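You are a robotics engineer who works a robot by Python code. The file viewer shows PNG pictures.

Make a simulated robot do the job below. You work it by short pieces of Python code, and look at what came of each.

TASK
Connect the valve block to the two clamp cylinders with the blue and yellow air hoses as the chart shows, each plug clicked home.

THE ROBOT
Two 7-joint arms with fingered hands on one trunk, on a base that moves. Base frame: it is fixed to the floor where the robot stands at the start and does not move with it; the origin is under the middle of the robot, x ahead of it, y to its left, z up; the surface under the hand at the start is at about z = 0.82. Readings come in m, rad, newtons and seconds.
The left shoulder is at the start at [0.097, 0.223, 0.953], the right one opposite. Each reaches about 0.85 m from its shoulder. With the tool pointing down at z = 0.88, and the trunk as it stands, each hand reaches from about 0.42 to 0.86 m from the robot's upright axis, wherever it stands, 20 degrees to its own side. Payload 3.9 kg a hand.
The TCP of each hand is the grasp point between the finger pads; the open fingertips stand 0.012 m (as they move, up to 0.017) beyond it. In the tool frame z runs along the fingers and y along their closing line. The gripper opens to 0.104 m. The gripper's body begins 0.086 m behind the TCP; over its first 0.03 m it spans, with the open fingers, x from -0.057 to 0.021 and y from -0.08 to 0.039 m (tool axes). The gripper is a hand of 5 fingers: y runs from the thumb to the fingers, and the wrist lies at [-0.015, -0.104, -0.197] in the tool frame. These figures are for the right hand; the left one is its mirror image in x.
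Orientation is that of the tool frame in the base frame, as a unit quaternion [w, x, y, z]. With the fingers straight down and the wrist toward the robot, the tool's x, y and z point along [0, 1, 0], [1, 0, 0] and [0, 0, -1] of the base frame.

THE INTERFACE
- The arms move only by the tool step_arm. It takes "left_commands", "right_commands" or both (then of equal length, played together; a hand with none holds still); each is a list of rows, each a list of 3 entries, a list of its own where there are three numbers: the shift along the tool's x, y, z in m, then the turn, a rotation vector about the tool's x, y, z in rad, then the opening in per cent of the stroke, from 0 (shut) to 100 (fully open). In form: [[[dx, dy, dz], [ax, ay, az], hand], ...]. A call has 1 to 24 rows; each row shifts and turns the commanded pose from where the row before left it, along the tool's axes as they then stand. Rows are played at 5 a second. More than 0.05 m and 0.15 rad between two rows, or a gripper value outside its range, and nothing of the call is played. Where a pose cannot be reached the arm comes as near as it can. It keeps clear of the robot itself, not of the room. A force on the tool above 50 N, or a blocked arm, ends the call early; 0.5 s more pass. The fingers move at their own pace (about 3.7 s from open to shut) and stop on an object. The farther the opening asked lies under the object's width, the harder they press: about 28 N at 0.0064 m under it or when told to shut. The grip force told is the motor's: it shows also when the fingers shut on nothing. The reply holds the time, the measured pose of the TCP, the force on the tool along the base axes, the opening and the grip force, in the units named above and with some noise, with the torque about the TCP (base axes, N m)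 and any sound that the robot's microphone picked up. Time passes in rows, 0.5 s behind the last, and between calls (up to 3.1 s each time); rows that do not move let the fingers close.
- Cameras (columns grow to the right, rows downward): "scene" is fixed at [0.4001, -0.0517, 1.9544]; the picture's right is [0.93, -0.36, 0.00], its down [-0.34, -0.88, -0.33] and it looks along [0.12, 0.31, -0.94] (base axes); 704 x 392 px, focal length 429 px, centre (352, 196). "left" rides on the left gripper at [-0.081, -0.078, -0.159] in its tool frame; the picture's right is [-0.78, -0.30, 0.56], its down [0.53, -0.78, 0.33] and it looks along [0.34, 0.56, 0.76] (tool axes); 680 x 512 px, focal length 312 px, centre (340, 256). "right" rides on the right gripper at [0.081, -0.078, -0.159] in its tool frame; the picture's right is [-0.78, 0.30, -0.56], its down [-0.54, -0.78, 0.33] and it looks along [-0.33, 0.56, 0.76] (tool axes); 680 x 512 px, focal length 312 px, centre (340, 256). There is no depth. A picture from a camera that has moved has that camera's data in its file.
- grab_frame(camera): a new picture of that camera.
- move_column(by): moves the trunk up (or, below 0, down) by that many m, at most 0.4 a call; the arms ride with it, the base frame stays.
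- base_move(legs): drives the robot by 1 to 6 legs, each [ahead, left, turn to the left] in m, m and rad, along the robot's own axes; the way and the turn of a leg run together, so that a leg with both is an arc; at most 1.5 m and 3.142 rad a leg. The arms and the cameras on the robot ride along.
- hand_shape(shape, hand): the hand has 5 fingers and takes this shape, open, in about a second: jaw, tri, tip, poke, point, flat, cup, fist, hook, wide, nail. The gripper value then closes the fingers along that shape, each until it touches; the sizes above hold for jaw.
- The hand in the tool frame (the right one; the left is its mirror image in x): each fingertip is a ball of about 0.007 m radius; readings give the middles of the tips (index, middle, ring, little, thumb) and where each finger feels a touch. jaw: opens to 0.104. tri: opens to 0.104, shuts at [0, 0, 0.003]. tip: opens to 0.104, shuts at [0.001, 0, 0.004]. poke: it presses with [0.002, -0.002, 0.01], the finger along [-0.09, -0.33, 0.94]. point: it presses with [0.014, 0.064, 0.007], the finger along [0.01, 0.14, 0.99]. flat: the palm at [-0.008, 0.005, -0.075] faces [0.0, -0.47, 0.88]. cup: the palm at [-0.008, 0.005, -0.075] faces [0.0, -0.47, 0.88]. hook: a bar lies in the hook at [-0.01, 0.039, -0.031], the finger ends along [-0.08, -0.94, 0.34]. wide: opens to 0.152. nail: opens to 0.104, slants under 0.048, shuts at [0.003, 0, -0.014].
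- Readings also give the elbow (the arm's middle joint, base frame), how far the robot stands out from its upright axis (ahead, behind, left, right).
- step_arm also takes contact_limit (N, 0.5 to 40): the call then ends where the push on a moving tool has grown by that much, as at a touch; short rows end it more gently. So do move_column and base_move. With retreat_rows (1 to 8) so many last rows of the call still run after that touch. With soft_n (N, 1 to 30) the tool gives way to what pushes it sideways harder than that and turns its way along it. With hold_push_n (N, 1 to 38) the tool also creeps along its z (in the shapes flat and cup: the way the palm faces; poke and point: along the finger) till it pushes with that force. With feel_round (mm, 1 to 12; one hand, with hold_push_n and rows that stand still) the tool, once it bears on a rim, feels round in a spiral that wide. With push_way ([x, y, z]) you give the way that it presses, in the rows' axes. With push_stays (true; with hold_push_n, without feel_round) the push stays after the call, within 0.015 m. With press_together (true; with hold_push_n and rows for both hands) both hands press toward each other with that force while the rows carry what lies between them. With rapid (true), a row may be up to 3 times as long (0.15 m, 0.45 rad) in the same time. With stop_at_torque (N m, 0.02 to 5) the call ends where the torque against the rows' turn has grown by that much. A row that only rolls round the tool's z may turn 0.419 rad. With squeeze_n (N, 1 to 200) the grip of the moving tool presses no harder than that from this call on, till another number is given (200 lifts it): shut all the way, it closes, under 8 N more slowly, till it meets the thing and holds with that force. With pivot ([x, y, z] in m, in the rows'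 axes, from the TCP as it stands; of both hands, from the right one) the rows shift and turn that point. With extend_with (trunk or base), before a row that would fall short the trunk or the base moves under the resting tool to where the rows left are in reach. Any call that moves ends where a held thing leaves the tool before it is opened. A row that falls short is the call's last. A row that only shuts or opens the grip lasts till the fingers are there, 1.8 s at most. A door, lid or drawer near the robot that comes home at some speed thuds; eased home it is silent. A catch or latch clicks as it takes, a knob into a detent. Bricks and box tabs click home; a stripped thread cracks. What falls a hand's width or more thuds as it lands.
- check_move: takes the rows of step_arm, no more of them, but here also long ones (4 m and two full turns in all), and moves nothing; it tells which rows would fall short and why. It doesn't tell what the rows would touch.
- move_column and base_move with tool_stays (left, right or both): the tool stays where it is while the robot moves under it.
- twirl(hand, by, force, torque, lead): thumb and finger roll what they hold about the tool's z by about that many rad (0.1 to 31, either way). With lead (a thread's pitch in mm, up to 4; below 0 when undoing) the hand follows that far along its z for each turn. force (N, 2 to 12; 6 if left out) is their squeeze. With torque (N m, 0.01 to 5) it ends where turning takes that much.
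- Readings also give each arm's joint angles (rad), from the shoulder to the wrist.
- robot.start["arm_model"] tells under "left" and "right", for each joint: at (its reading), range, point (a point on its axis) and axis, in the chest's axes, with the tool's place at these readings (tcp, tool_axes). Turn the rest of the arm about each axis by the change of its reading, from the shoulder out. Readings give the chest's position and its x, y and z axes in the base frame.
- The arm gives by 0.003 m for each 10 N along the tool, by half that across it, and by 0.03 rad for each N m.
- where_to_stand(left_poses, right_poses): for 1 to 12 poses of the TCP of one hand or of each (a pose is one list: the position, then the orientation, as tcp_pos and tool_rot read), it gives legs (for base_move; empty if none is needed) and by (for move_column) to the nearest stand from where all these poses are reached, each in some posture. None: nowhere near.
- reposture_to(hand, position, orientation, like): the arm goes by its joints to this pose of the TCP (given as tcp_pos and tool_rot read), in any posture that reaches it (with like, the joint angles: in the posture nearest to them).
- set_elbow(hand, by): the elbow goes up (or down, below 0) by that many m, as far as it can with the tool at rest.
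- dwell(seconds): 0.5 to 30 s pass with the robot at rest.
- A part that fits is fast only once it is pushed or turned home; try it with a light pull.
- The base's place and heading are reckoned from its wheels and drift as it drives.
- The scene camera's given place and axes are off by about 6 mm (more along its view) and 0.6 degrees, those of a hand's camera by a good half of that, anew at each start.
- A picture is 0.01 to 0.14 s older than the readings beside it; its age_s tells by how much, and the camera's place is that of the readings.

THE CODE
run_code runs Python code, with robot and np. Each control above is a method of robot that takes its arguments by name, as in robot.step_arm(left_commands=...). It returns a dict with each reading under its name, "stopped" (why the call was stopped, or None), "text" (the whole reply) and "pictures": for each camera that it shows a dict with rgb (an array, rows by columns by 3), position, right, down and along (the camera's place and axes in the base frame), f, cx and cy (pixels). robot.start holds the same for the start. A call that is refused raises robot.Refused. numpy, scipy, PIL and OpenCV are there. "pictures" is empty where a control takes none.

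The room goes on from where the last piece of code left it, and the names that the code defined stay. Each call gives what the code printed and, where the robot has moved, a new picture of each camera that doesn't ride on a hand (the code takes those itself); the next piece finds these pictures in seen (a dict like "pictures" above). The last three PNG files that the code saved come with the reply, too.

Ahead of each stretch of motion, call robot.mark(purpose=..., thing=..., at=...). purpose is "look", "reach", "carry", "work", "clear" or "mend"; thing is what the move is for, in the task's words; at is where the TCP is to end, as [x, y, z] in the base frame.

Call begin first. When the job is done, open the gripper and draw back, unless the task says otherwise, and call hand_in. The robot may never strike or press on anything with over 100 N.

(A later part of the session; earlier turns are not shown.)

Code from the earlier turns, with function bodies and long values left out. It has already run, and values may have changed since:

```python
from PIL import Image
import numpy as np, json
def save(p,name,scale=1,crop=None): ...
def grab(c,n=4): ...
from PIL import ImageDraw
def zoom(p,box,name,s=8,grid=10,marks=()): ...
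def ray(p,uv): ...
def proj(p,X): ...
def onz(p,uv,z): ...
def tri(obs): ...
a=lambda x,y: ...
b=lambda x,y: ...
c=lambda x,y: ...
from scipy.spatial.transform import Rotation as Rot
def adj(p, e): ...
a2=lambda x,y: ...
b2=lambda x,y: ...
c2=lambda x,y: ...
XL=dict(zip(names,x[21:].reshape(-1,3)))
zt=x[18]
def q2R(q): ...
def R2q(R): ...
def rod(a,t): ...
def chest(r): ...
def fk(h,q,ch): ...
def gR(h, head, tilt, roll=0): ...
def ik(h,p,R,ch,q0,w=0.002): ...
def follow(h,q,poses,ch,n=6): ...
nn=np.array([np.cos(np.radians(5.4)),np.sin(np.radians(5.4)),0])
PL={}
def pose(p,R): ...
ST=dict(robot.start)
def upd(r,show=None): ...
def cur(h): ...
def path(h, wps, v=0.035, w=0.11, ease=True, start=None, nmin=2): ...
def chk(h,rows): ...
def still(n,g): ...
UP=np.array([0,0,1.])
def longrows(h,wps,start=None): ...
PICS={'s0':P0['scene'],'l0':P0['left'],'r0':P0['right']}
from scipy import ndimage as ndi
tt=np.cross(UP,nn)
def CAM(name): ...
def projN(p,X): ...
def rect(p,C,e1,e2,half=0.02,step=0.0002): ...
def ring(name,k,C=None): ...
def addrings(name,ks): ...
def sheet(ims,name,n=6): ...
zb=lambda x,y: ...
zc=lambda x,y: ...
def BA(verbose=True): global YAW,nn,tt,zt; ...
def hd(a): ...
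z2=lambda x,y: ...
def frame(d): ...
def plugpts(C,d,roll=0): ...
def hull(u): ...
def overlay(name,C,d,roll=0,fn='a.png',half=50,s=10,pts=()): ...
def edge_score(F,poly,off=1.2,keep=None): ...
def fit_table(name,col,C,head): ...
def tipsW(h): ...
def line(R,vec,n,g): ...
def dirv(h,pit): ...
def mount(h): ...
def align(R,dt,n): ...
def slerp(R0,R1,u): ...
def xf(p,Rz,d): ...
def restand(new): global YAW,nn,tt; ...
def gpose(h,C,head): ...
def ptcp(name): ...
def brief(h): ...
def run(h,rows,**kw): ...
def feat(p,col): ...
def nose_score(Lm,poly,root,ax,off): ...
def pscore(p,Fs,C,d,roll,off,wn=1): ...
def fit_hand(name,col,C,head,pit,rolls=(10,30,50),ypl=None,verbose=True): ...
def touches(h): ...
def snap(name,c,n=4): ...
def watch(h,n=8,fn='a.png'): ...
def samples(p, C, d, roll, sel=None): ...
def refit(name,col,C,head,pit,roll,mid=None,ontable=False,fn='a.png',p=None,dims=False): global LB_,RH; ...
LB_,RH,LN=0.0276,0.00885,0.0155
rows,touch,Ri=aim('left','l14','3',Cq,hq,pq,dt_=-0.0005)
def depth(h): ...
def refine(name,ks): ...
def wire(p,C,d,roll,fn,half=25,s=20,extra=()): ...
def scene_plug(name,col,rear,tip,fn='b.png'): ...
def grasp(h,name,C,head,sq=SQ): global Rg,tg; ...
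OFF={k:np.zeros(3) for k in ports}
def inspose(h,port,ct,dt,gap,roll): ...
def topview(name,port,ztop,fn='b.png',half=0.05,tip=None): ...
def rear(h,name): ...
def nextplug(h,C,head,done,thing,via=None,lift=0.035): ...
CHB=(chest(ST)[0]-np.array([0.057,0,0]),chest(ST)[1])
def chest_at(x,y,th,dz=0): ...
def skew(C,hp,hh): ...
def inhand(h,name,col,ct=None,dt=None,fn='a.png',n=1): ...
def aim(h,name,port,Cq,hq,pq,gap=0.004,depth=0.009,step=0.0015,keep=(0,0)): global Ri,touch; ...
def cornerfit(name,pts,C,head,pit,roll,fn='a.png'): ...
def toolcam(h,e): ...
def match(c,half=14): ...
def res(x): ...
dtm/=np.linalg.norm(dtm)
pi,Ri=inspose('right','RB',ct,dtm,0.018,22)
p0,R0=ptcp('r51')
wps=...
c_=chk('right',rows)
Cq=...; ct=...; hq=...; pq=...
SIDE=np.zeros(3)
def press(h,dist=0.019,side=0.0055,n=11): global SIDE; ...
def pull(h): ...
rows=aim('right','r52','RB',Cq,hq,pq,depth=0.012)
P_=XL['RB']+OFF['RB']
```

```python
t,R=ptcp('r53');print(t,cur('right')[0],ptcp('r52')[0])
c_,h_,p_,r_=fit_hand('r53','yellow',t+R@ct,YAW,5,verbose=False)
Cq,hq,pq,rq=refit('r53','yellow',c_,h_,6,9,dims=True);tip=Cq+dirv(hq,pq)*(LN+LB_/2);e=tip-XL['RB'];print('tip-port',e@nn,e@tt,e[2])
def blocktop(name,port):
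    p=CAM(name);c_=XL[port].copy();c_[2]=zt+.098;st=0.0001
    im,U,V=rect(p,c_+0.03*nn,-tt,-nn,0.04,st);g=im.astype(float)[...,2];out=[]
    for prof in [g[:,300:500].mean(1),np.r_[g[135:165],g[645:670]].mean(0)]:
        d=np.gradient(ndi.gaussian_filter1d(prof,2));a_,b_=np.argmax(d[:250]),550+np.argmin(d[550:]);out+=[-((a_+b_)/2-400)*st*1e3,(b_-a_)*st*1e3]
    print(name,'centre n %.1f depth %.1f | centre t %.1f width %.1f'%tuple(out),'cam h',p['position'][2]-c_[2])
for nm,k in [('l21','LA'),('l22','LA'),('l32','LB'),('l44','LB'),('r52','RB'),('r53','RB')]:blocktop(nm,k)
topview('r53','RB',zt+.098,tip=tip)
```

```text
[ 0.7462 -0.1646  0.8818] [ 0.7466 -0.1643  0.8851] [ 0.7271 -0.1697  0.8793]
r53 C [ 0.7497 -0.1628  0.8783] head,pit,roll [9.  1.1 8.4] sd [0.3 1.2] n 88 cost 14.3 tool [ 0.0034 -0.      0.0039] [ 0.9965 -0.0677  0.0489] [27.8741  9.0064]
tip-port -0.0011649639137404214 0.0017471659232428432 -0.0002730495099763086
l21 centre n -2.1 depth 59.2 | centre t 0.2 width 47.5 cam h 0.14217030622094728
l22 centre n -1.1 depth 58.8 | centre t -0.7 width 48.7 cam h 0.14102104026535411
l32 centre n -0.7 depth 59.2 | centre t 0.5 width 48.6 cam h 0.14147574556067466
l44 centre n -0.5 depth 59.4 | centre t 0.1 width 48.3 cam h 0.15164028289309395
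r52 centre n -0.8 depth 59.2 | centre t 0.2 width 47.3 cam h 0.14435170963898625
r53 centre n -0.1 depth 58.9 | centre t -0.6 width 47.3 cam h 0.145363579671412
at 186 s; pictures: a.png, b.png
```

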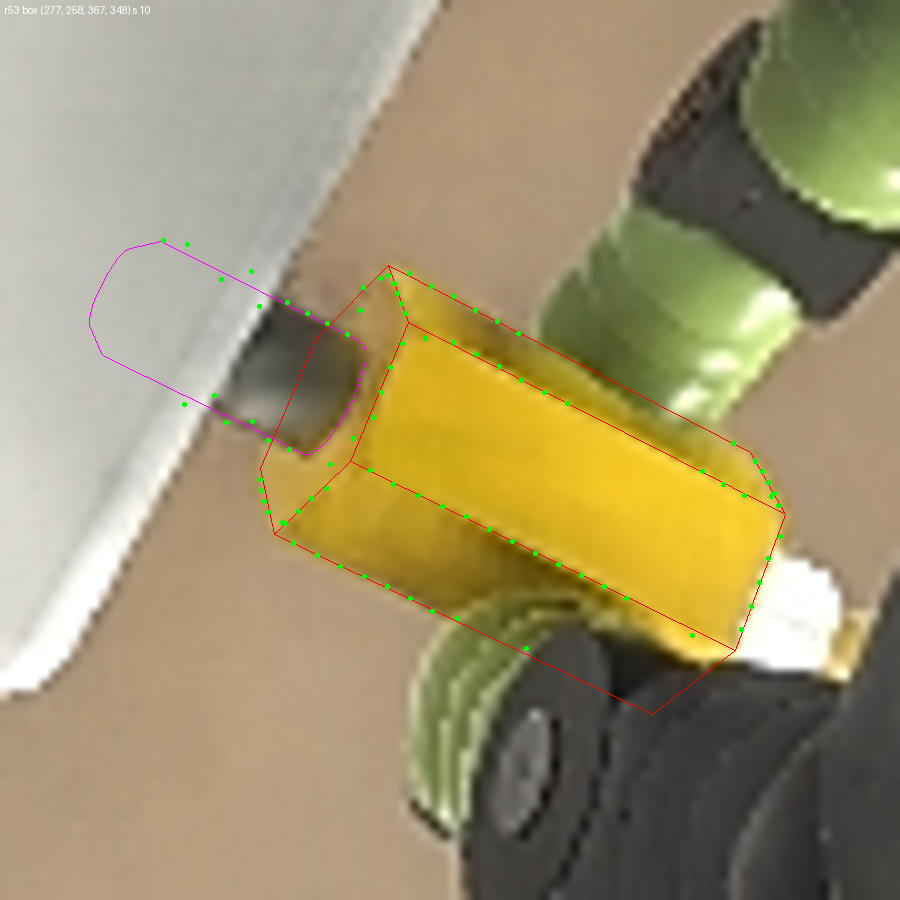

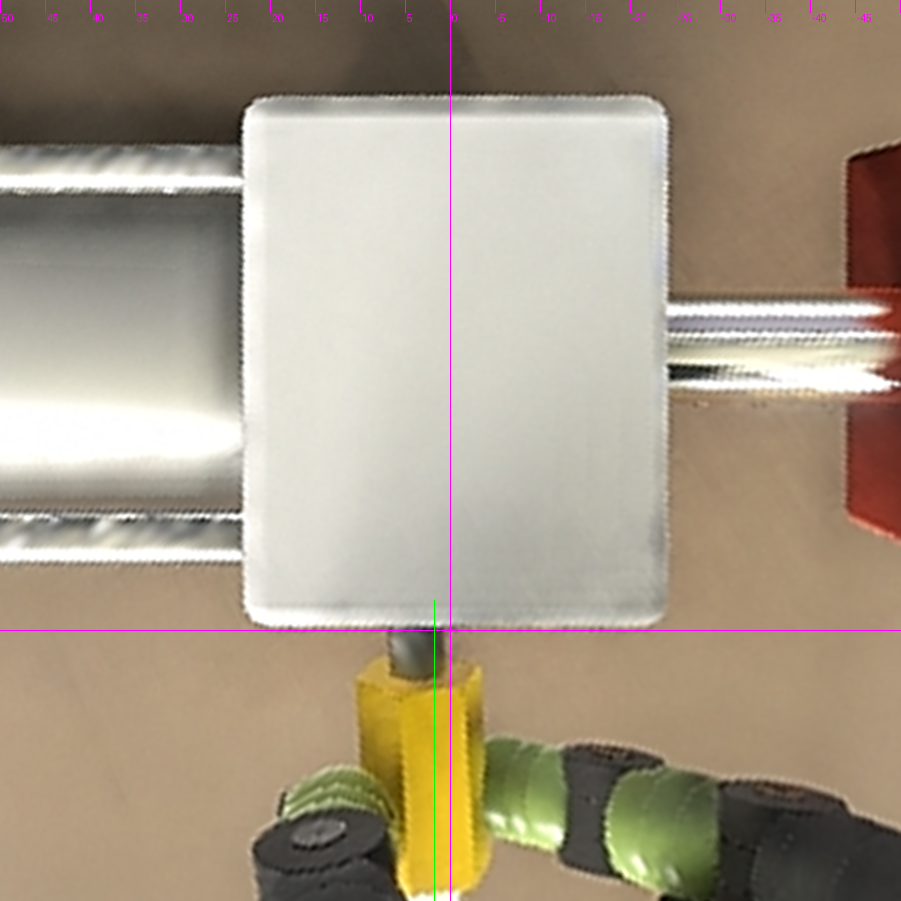

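```python
import inspect
print(cur('right'))
print(OFF, XL)
```

```text
(array([ 0.7466, -0.1643,  0.8851]), array([[ 0.9961,  0.0873,  0.0095],
       [ 0.0774, -0.9236,  0.3755],
       [ 0.0415, -0.3734, -0.9268]]))
{'LB': array([-0.0006,  0.0006,  0.0007]), 'LA': array([-0.0008, -0.0003,  0.0007]), '1': array([0., 0., 0.]), '2': array([ 0.    , -0.0003,  0.0007]), '3': array([0., 0., 0.]), '4': array([0., 0., 0.]), 'RA': array([0., 0., 0.]), 'RB': array([-0.0003,  0.0001,  0.0006])} {'1': array([0.7389, 0.2721, 0.8791]), '2': array([0.7436, 0.2225, 0.8791]), '3': array([0.7483, 0.1728, 0.8791]), '4': array([0.7531, 0.123 , 0.8791]), 'LA': array([0.7253, 0.4162, 0.8791]), 'LB': array([0.7121, 0.555 , 0.8792]), 'RA': array([ 0.7668, -0.0215,  0.8791]), 'vb_tl': array([0.7382, 0.3008, 0.9211]), 'vb_tr': array([0.759 , 0.0956, 0.9196]), 'vb_bl': array([0.7385, 0.3009, 0.8203]), 'vb_br': array([0.759 , 0.0946, 0.8205]), 'lc_base': array([0.7262, 0.3762, 0.8205]), 'lc_top': array([0.7288, 0.3935, 0.9191]), 'b1_tip': array([0.4566, 0.1941, 0.8286]), 'b2_tip': array([0.3785, 0.2079, 0.8285]), 'y1_tip': array([0.6495, 0.0668, 0.8287]), 'y2_tip': array([0.5703, 0.0634, 0.8288]), 'RB': array([ 0.7799, -0.1599,  0.8791]), 'rc_base': array([0.7605, 0.0171, 0.8205]), 'ch_bl': array([0.8153, 0.4549, 0.9593]), 'ch_br': array([ 0.8626, -0.0422,  0.9617]), 'B1a_tip': array([0.6472, 0.4584, 0.8286]), 'B1b_tip': array([0.5818, 0.4003, 0.8285])}
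at 186 s; pictures: none, as the robot has not moved
```

```python
print(ptcp('r53')[0], ptcp('r52')[0])
p=snap('r54','right',4);print(ptcp('r54')[0]);save(p,'c.png',1.5)
c=CAM('r54');print(proj(c,XL['RB']))
u=proj(c,XL['RB']);zoom(p,(int(u[0]-60),int(u[1]-50),int(u[0]+60),int(u[1]+50)),'a.png',9)
blocktop('r54','RB')
```

```text
[ 0.7462 -0.1646  0.8818] [ 0.7271 -0.1697  0.8793]
[ 0.7462 -0.1646  0.8818]
[288.25   283.3733]
r54 centre n -0.1 depth 58.9 | centre t -0.6 width 47.3 cam h 0.145363579671412
at 186 s; pictures: c.png, a.png
```

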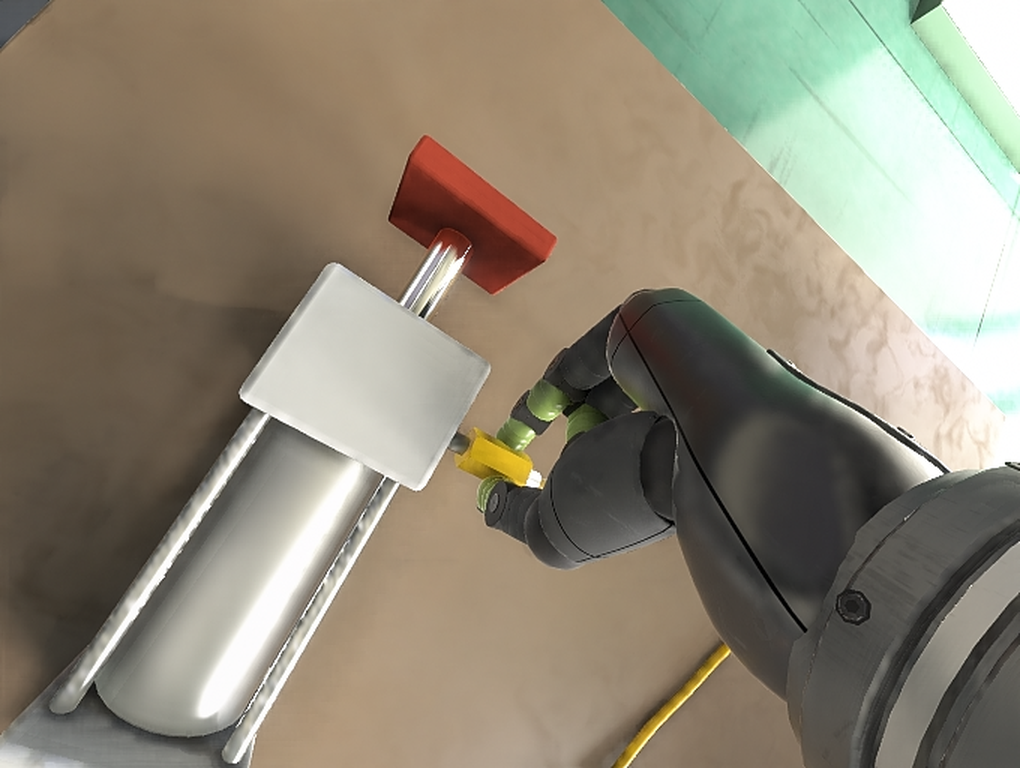

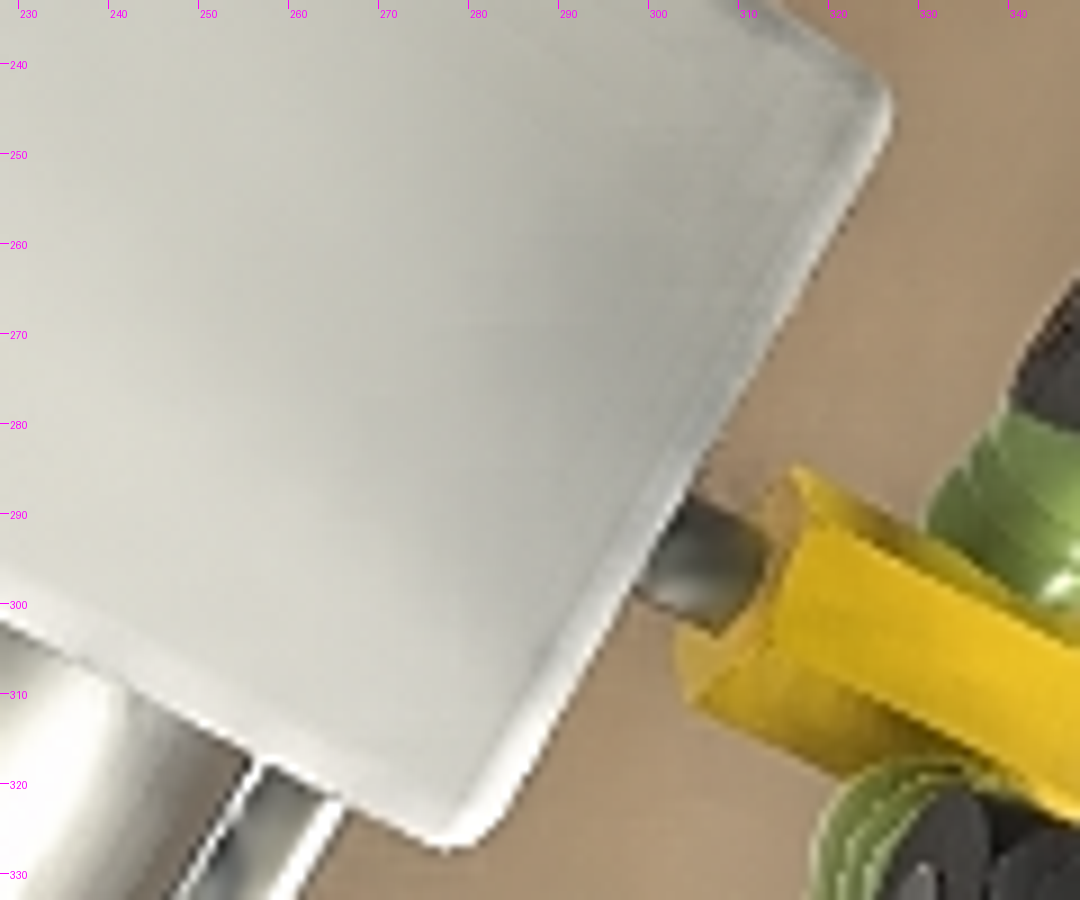

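```python
sh=-0.0021*tt-0.0011*UP
touch=touch+sh
robot.mark(purpose='work',thing='yellow hose plug into RIGHT B',at=(touch+0.0155*nn).tolist())
rows=line(Ri,-0.0045*nn,2,0)+line(Ri,sh-0.0005*nn,1,0)+line(Ri,0.016*nn,11,0)
r=run('right',rows,contact_limit=7);depth('right')
p=snap('r55','right',2);print(ptcp('r55')[0]);u=proj(CAM('r55'),XL['RB']);zoom(p,(int(u[0]-40),int(u[1]-50),int(u[0]+80),int(u[1]+60)),'a.png',8);blocktop('r55','RB')
```

```text
t 190.1 tcp_pos=[0.7555, -0.1669, 0.8838] force=[-4.5, 0.7, 0.1] width=0.0122 grip_force=11.5 joint angles=[2.182, 0.257, -1.681, 0.803, -1.597, 1.822, -1.145]
  tips [[0.0008, 0.0124, 0.004], [-0.0081, -0.0021, -0.0581], [-0.0001, -0.0131, 0.0028]] ['right_touch: [[0.0007, 0.008, 0.0033], -, -, -, [0.0, -0.0069, 0.0037]]', "stopped in row 14 (right hand): the force on the tool changed by as much as was asked; the commanded pose now lies on the row's line, as far along as the tool got"]
depth 0.0103 side -0.0004 up 0.0030 | F n -4.4 t 1.1 z 0.1 [0.03, 0.02, 0.04]
[ 0.755  -0.1662  0.8813]
r55 centre n -0.5 depth 59.2 | centre t -0.3 width 47.3 cam h 0.145060972367692
at 190 s; pictures: scene, a.png
```

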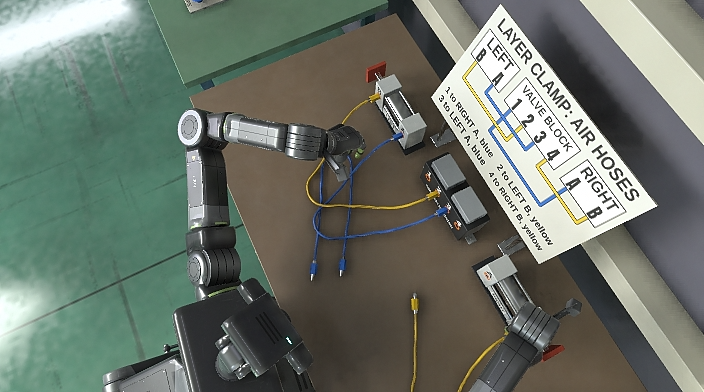

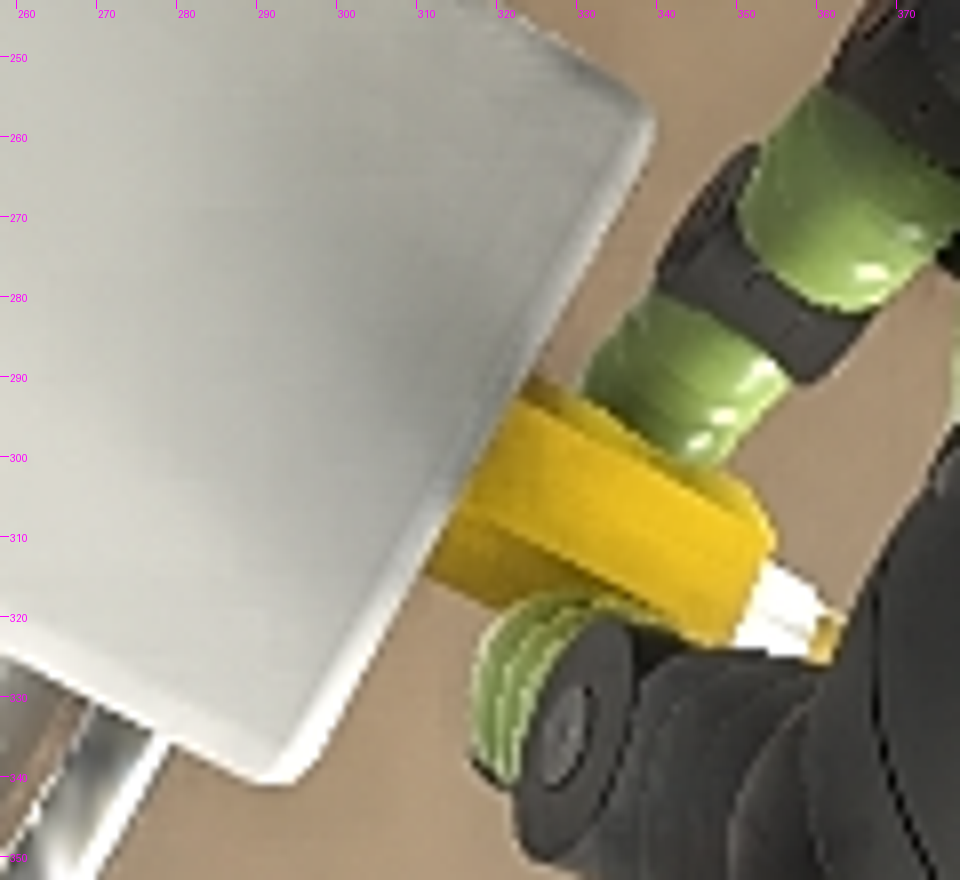

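```python
ok=press('right');print(ok)
p=snap('r56','right',2);print(ptcp('r56')[0]);u=proj(CAM('r56'),XL['RB']);zoom(p,(int(u[0]-40),int(u[1]-50),int(u[0]+80),int(u[1]+60)),'a.png',8)
```

```text
t 192.9 tcp_pos=[0.7702, -0.161, 0.884] force=[-23.8, -5.1, -2.8] width=0.0086 grip_force=27.7 joint angles=[2.162, 0.136, -1.693, 0.569, -1.611, 1.826, -1.255]
  tips [[-0.0004, 0.0141, 0.0052], [-0.0081, -0.0021, -0.0581], [-0.0068, -0.0099, 0.001]] ['right_touch: [[0.0003, 0.0113, 0.0027], -, -, -, [-0.0067, -0.0045, 0.0022]]', 'heard: snap']
depth 0.0255 side 0.0041 up 0.0032 | F n -24.2 t -2.8 z -2.8 [-0.03, 0.18, -0.22]
True
[ 0.7676 -0.1612  0.8805]
at 193 s; pictures: scene, a.png
```

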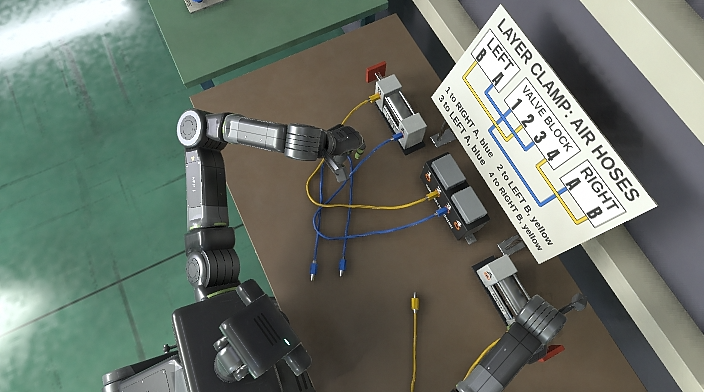

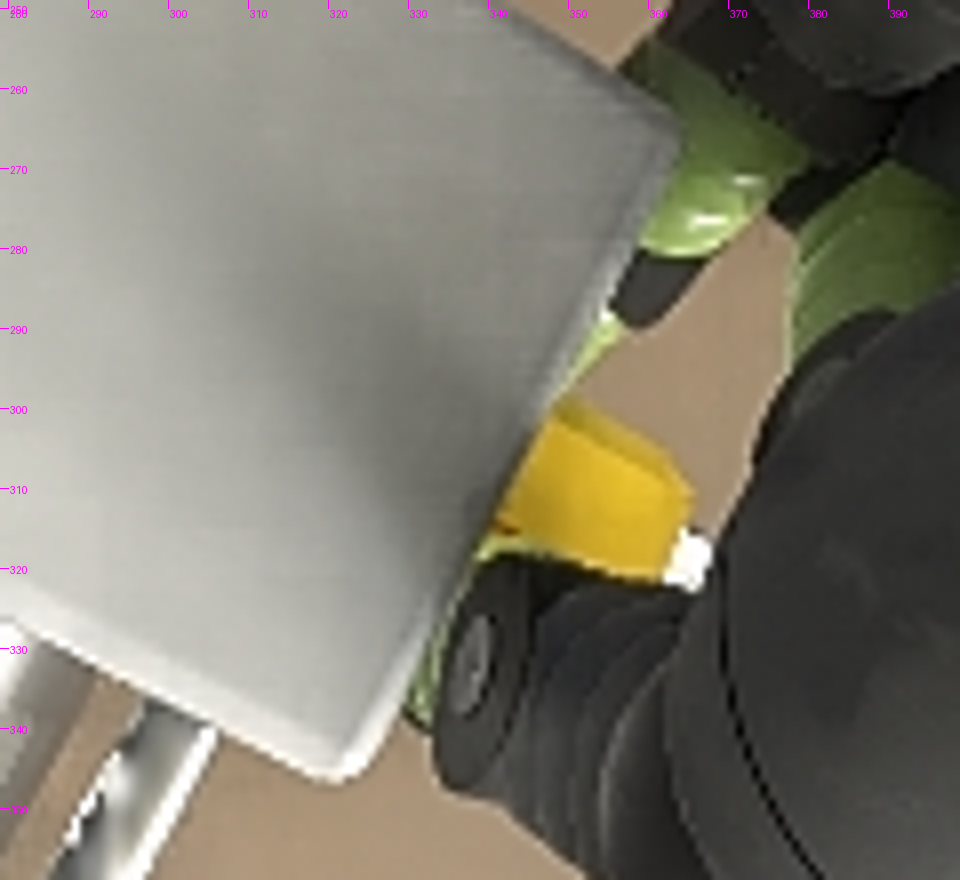

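```python
robot.mark(purpose='work',thing='light pull on the plug in RIGHT B',at=(cur('right')[0]-0.016*nn).tolist())
print(pull('right'))
p=snap('r57','right',2);print(ptcp('r57')[0]);u=proj(CAM('r57'),XL['RB']);zoom(p,(int(u[0]-40),int(u[1]-50),int(u[0]+80),int(u[1]+60)),'a.png',8)
wire(CAM('r57'),XL['RB']-nn*LB_/2,nn,0,'b.png',half=30,s=14)
```

```text
t 194.7 tcp_pos=[0.7618, -0.1661, 0.8827] force=[5.3, 1.7, -0.1] width=0.0098 grip_force=18.0 joint angles=[2.178, 0.239, -1.681, 0.764, -1.604, 1.813, -1.161]
  tips [[0.0049, 0.0105, 0.0042], [-0.0081, -0.0021, -0.0581], [-0.0018, -0.0132, 0.0019]] ['right_mean force: [8.11, 1.74, 0.15]', 'right_touch: [[0.0049, 0.0072, 0.0043], -, -, -, [-0.0016, -0.0078, 0.003]]']
depth 0.0166 side -0.0002 up 0.0019 | F n 5.4 t 1.2 z -0.1 [0.01, 0.01, -0.12]
True
[ 0.7617 -0.1668  0.8816]
at 195 s; pictures: scene, a.png, b.png
```

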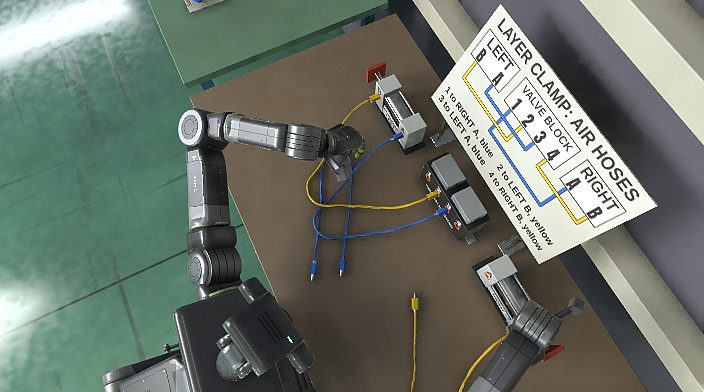

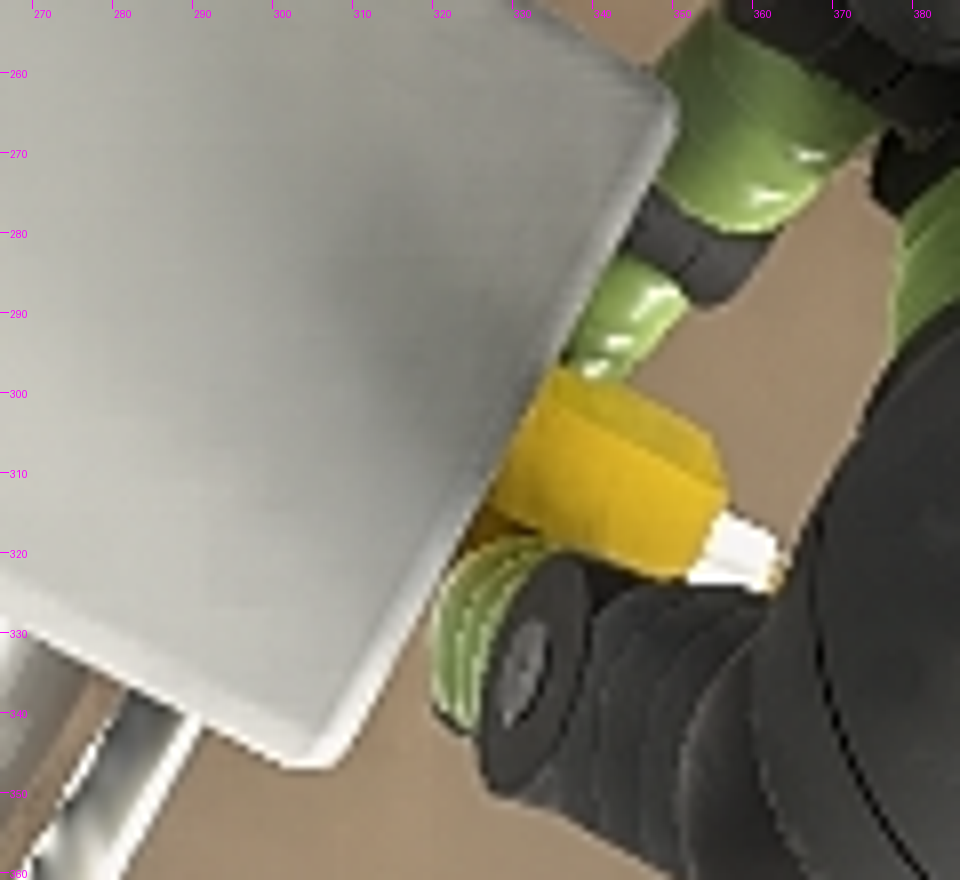

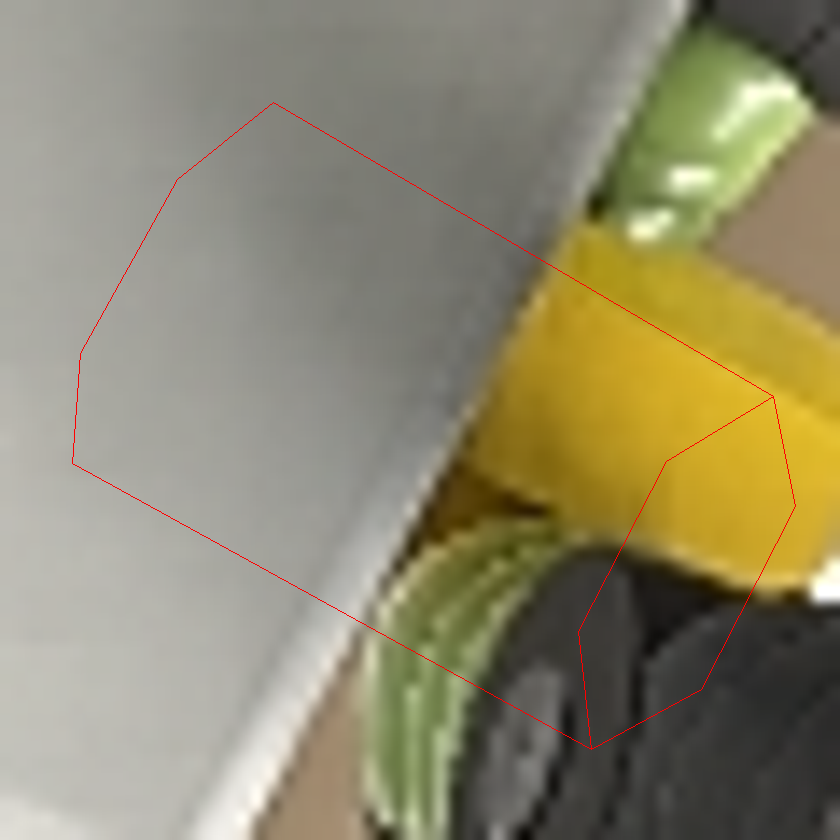

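```python
for nme in ['r54','r55','r56','r57']:
    blocktop(nme,'RB')
    p=CAM(nme);c_=XL['RB'].copy()+0.008*UP;st=0.0001
    im,U,V=rect(p,c_-0.025*nn,-tt,-nn,0.025,st)
    im=Image.fromarray(im);d=ImageDraw.Draw(im)
    for k in range(0,50,5): d.line([(0,k*10),(15,k*10)],fill=(255,0,255));d.text((17,k*10),str(k),fill=(255,0,255))
    d.line([(250,0),(250,500)],fill=(255,0,255));d.line([(0,276),(500,276)],fill=(255,0,0))
    globals()['im_'+nme]=np.array(im)
sheet([im_r54,im_r55,im_r56,im_r57],'a.png',2)
print(LB_,LN,RH)
p=snap('s57','scene',6);u=proj(CAM('s57'),XL['RB']);print(u);zoom(p,(int(u[0]-50),int(u[1]-40),int(u[0]+30),int(u[1]+30)),'b.png',12)
```

```text
r54 centre n -0.1 depth 58.9 | centre t -0.6 width 47.3 cam h 0.145363579671412
r55 centre n -0.5 depth 59.2 | centre t -0.3 width 47.3 cam h 0.145060972367692
r56 centre n -0.1 depth 60.8 | centre t -0.4 width 46.8 cam h 0.14318223184271084
r57 centre n -0.9 depth 59.5 | centre t -2.1 width 47.6 cam h 0.1457545203290137
0.0276 0.0155 0.00885
[518.835  328.6656]
at 195 s; pictures: a.png, b.png
```

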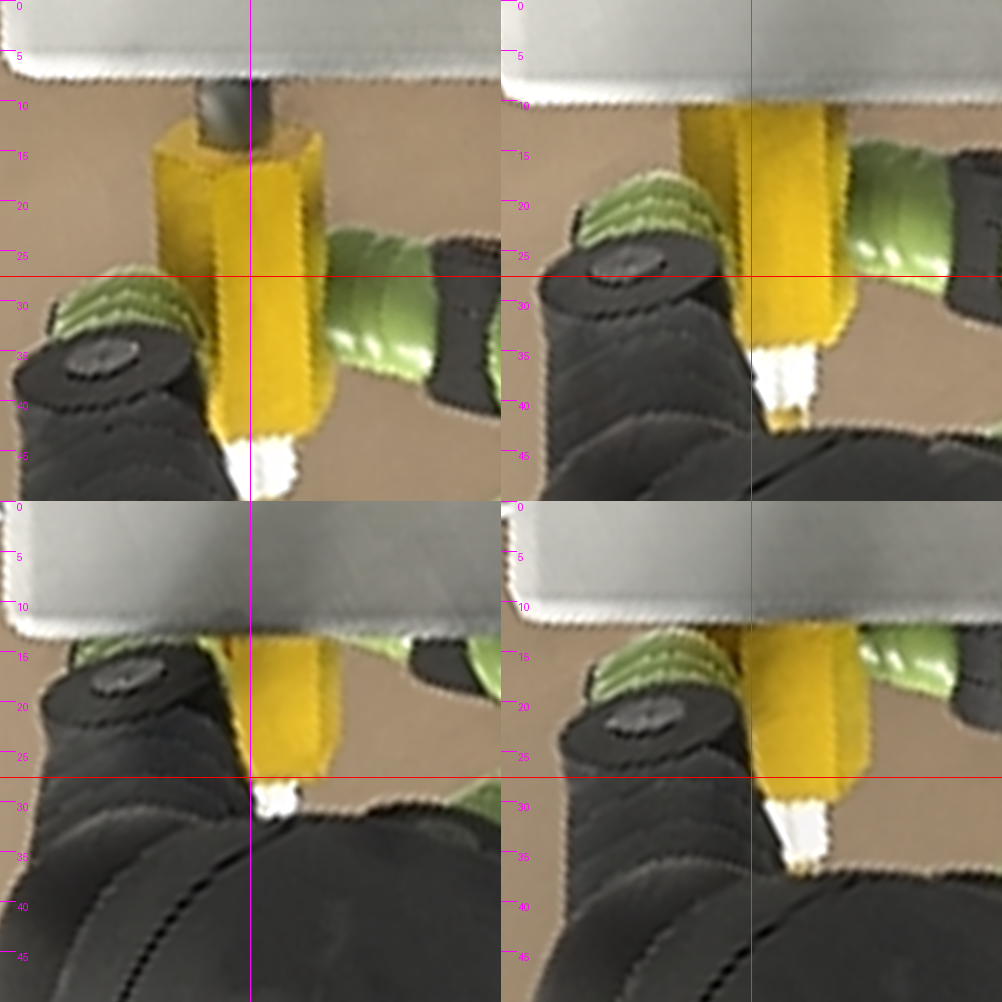

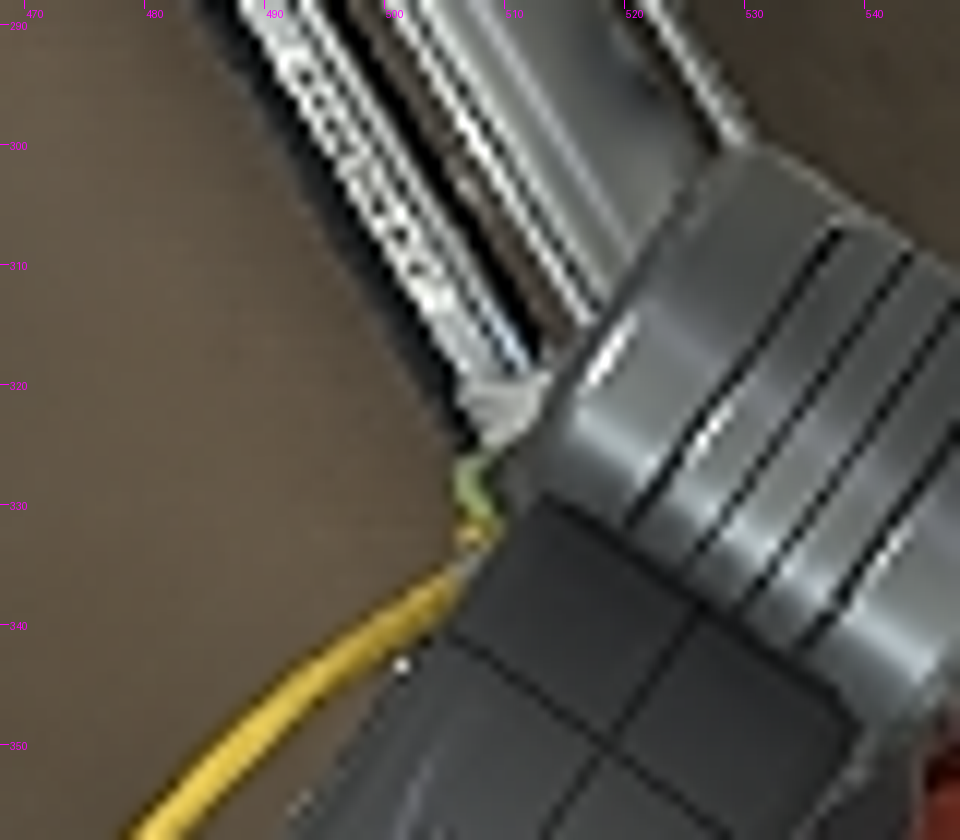

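```python
p=PICS['s57'];zoom(p,(280,220,480,392),'c.png',5)
Cy,hy=scene_plug('s57','yellow' if 'yellow' in inspect.getsource(feat) else 'y',(415.5,314),(414.5,292.5),'a.png')
print(PL)
print(ST['text'])
print(CHB)
```

```text
plug [ 0.5797 -0.0128  0.8285] 63.39165159735444 by hand [ 0.5797 -0.0177  0.8285] 68.83106176277057 to face 0.18537920290762455
{'YL1': (array([0.5894, 0.6806, 0.8204]), np.float64(-13.5798436299562)), 'YL2': (array([0.5554, 0.599 , 0.8204]), np.float64(-18.688157502281715)), 'B1a': (array([0.6335, 0.4823, 0.8204]), np.float64(-48.41150312468976)), 'B1b': (array([0.5707, 0.4273, 0.8204]), np.float64(-54.44173574789921)), 'B2a': (array([0.4443, 0.143 , 0.8285]), np.float64(-117.44599975520185)), 'B2b': (array([0.3697, 0.1602, 0.8285]), np.float64(-116.19398588932248)), 'YRa': (array([0.6565, 0.038 , 0.8285]), np.float64(97.08318522403637)), 'YRb': (array([0.5755, 0.0339, 0.8285]), np.float64(95.11690832259904))}
time: 194.7
left_tcp_pos: [0.5495, 0.3601, 0.9612]
left_tool_rot: [0.028, 0.572, 0.82, -0.023]
left_force: [0.1, -0.4, 0.7]
left_mean force: [-0.01, -0.04, -0.02]
left_ft_torque: [0.0, 0.03, -0.01]
left_width: 0.0351
left_grip_force: 0.1
left_shape: tip
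left_fingertips: [[0.0004, 0.0253, 0.0039], [0.0085, -0.0045, -0.0471], [0.0254, -0.0071, -0.0558], [0.036, -0.0074, -0.062], [-0.0002, -0.0254, 0.0024]]
left_joint angles: [2.644, 1.293, -1.733, 2.011, 1.473, -1.623, 1.038]
left_elbow: [0.2354, 0.5341, 1.0262]
right_tcp_pos: [0.7618, -0.1661, 0.8827]
right_tool_rot: [-0.192, 0.98, 0.042, 0.016]
right_force: [5.3, 1.7, -0.1]
right_mean force: [8.11, 1.74, 0.15]
right_ft_torque: [0.01, 0.01, -0.12]
right_width: 0.0098
right_grip_force: 18.0
right_shape: tip
right_fingertips: [[0.0049, 0.0105, 0.0042], [-0.0081, -0.0021, -0.0581], [-0.026, -0.004, -0.0661], [-0.0372, -0.0066, -0.0713], [-0.0018, -0.0132, 0.0019]]
right_touch: [[0.0049, 0.0072, 0.0043], -, -, -, [-0.0016, -0.0078, 0.003]]
right_joint angles: [2.178, 0.239, -1.681, 0.764, -1.604, 1.813, -1.161]
right_elbow: [0.4646, -0.2778, 1.0474]
right joints allow a turn about the tool's z of: [0.175, -1.92]
trunk travel left (down, up): [-0.095, 0.296]
robot x, y, heading: [0.0547, -0.0019, 0.005]
stands out: [0.73, 0.446, 0.603, 0.349]
chest position: [0.1213, 0.0018, 0.9666]
chest axes: [[0.951, 0.001, -0.3091], [-0.0015, 1.0, -0.0015], [0.3091, 0.0019, 0.951]]
(array([0.0601, 0.0017, 0.968 ]), array([[ 0.9525, -0.0017,  0.3044],
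       [ 0.0015,  1.    ,  0.0011],
       [-0.3044, -0.0006,  0.9525]]))
at 195 s; pictures: c.png, a.png
```

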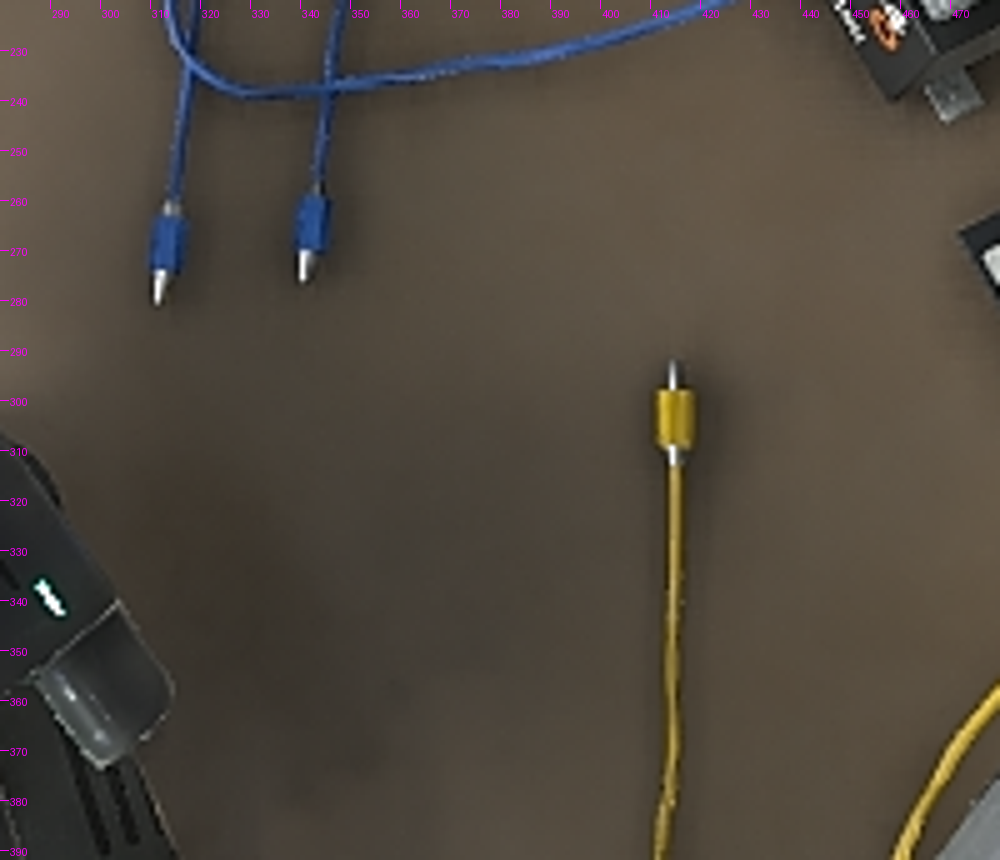

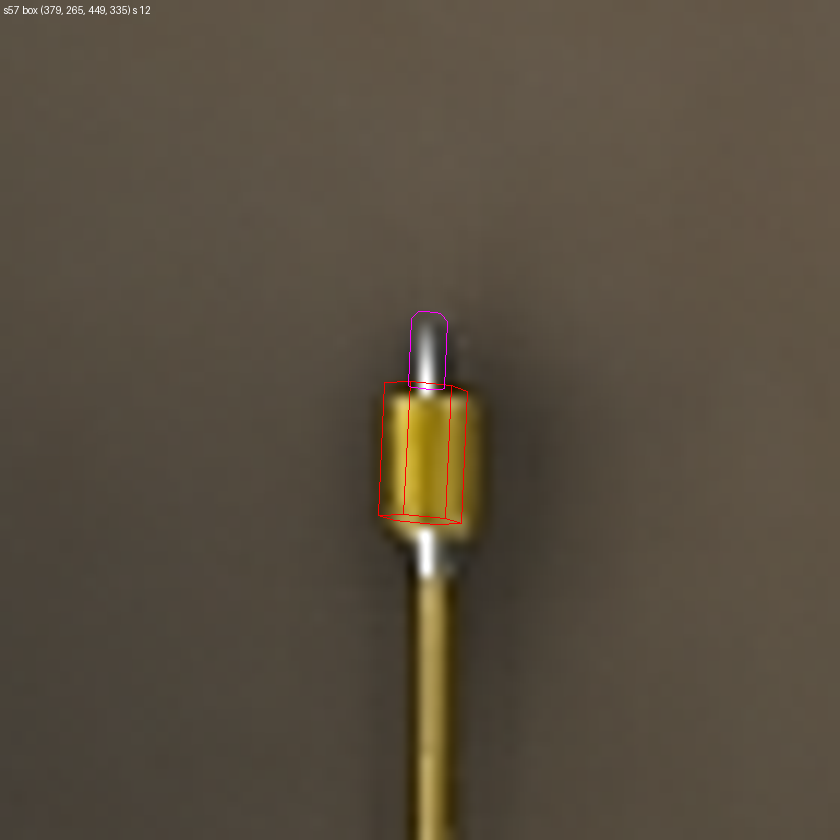

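```python
Cy=np.array([0.580,-0.015,zt+.008]);hy=68.
qR=np.array(ST['right_joint angles']);qL=np.array(ST['left_joint angles'])
print([j['range'] for j in robot.start['arm_model']['right']['joints']] if 'joints' in robot.start['arm_model']['right'] else robot.start['arm_model']['right'].keys())
ctR=np.array([0.005,-0.001,0.003]);dtR=np.array([.9986,0,.052]);ctL=ctR*[-1,1,1];dtL=dtR*[-1,1,1]
for stand in [(0.047,0.17,4),(0.047,0.19,0),(0.045,0.20,4)]:
    ch=chest_at(*stand);print('----',stand)
    follow('right',qR,[('YRb',*gpose('right',Cy,hy)),('4 pre',*inspose('right','4',ctR,dtR,0.018,38)),('4 in',*inspose('right','4',ctR,dtR,-0.03,38))],ch)
    follow('left',qL,[('B2a',*gpose('left',*PL['B2a'])),('1 pre',*inspose('left','1',ctL,dtL,0.018,-28)),('1 in',*inspose('left','1',ctL,dtL,-0.03,-28)),('B2b',*gpose('left',*PL['B2b']))],ch)
```

```text
dict_keys(['at', 'range', 'point', 'axis', 'slides', 'tcp', 'tool_axes'])
---- (0.047, 0.17, 4)
YRb [ 2.2   0.98 -1.69  2.2  -1.99  1.59 -1.46] err 0.0000 0.000 elb [ 0.37 -0.29  1.02] wr [ 0.47 -0.01  1.03]
4 pre [ 2.25  0.38 -1.77  1.14 -1.26  1.62 -0.83] err 0.0000 0.000 elb [ 0.46 -0.13  1.06] wr [0.68 0.07 1.1 ]
4 in [ 2.19  0.22 -1.76  0.77 -1.28  1.66 -1.02] err 0.0000 0.000 elb [ 0.47 -0.08  1.05] wr [0.73 0.08 1.1 ]
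B2a [ 2.12  0.36 -1.52  2.25  1.21 -1.35  1.45] err 0.0000 0.000 elb [0.42 0.52 1.03] wr [0.37 0.22 1.03]
1 pre [ 2.27  0.17 -1.8   1.02  1.84 -1.73  2.43] err 0.0000 0.000 elb [0.43 0.46 1.08] wr [0.66 0.27 1.1 ]
1 in [ 2.17  0.01 -1.71  0.61  1.69 -1.79  2.19] err 0.0000 0.000 elb [0.44 0.41 1.05] wr [0.71 0.27 1.1 ]
B2b [ 2.24  0.33 -1.51  2.48  1.26 -1.41  1.74] err 0.0000 0.000 elb [0.42 0.51 1.07] wr [0.29 0.24 1.03]
---- (0.047, 0.19, 0)
YRb [ 2.18  0.93 -1.68  2.15 -1.99  1.55 -1.52] err 0.0000 0.000 elb [ 0.35 -0.28  1.02] wr [ 0.47 -0.01  1.03]
4 pre [ 2.24  0.31 -1.76  1.06 -1.25  1.63 -0.9 ] err 0.0000 0.000 elb [ 0.44 -0.11  1.06] wr [0.68 0.07 1.1 ]
4 in [ 2.17  0.12 -1.73  0.64 -1.3   1.68 -1.11] err 0.0000 0.000 elb [ 0.46 -0.05  1.05] wr [0.73 0.08 1.1 ]
B2a [ 2.15  0.37 -1.54  2.27  1.21 -1.37  1.52] err 0.0000 0.000 elb [0.45 0.51 1.04] wr [0.37 0.22 1.03]
1 pre [ 2.29  0.25 -1.82  1.1   1.86 -1.72  2.5 ] err 0.0000 0.000 elb [0.44 0.47 1.08] wr [0.66 0.27 1.1 ]
1 in [ 2.2   0.11 -1.76  0.75  1.75 -1.77  2.29] err 0.0000 0.000 elb [0.46 0.43 1.06] wr [0.71 0.27 1.1 ]
B2b [ 2.26  0.32 -1.53  2.49  1.27 -1.43  1.82] err 0.0000 0.000 elb [0.44 0.5  1.08] wr [0.29 0.24 1.03]
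---- (0.045, 0.2, 4)
YRb [ 2.15  1.07 -1.63  2.2  -2.01  1.58 -1.56] err 0.0000 0.000 elb [ 0.35 -0.28  1.  ] wr [ 0.47 -0.01  1.03]
4 pre [ 2.25  0.45 -1.77  1.16 -1.27  1.63 -0.87] err 0.0000 0.000 elb [ 0.45 -0.12  1.06] wr [0.68 0.07 1.1 ]
4 in [ 2.2   0.29 -1.76  0.81 -1.29  1.66 -1.05] err 0.0000 0.000 elb [ 0.47 -0.07  1.05] wr [0.73 0.08 1.1 ]
B2a [ 2.14  0.26 -1.53  2.18  1.2  -1.35  1.48] err 0.0000 0.000 elb [0.43 0.52 1.04] wr [0.37 0.22 1.03]
1 pre [ 2.25  0.09 -1.79  0.95  1.84 -1.74  2.44] err 0.0000 0.000 elb [0.43 0.46 1.07] wr [0.66 0.27 1.1 ]
1 in [ 2.15 -0.1  -1.65  0.48  1.63 -1.81  2.17] err 0.0000 0.000 elb [0.44 0.4  1.04] wr [0.71 0.27 1.1 ]
B2b [ 2.25  0.23 -1.52  2.41  1.25 -1.41  1.77] err 0.0000 0.000 elb [0.42 0.5  1.07] wr [0.29 0.24 1.03]
at 195 s; pictures: none, as the robot has not moved
```

```python
print(np.round(robot.start['arm_model']['right']['range'],2).tolist());print(np.round(robot.start['arm_model']['left']['range'],2).tolist())
def P7(p,R):
    q=Rot.from_matrix(R).as_quat();return list(map(float,p))+[float(q[3]),float(q[0]),float(q[1]),float(q[2])]
r=robot.where_to_stand(right_poses=[P7(*gpose('right',Cy,hy)),P7(*inspose('right','4',ctR,dtR,0.018,38)),P7(*inspose('right','4',ctR,dtR,-0.03,38))],left_poses=[P7(*gpose('left',*PL['B2a'])),P7(*inspose('left','1',ctL,dtL,0.018,-28)),P7(*inspose('left','1',ctL,dtL,-0.03,-28)),P7(*gpose('left',*PL['B2b']))]);print(r['text'])
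p=snap('l57','left',3);save(p,'a.png',1.5);save(PICS['s57'],'b.png',2)
c=CAM('s57')
for uv in [(191,97),(240,230),(265,285)]:print(onz(c,uv,zt))
```

```text
[[-1.15, 2.97], [-0.4, 2.57], [-2.57, 2.57], [0.03, 2.51], [-2.86, 2.86], [-2.01, 2.01], [-3.0, 3.0]]
[[-1.15, 2.97], [-0.4, 2.57], [-2.57, 2.57], [0.03, 2.51], [-2.86, 2.86], [-2.01, 2.01], [-3.0, 3.0]]
legs: [[0.075, 0.225, 0.0]]
by: 0.1
[0.195  0.7903 0.8205]
[0.2172 0.3349 0.8205]
[0.2366 0.169  0.8205]
at 195 s; pictures: scene, a.png, b.png
```

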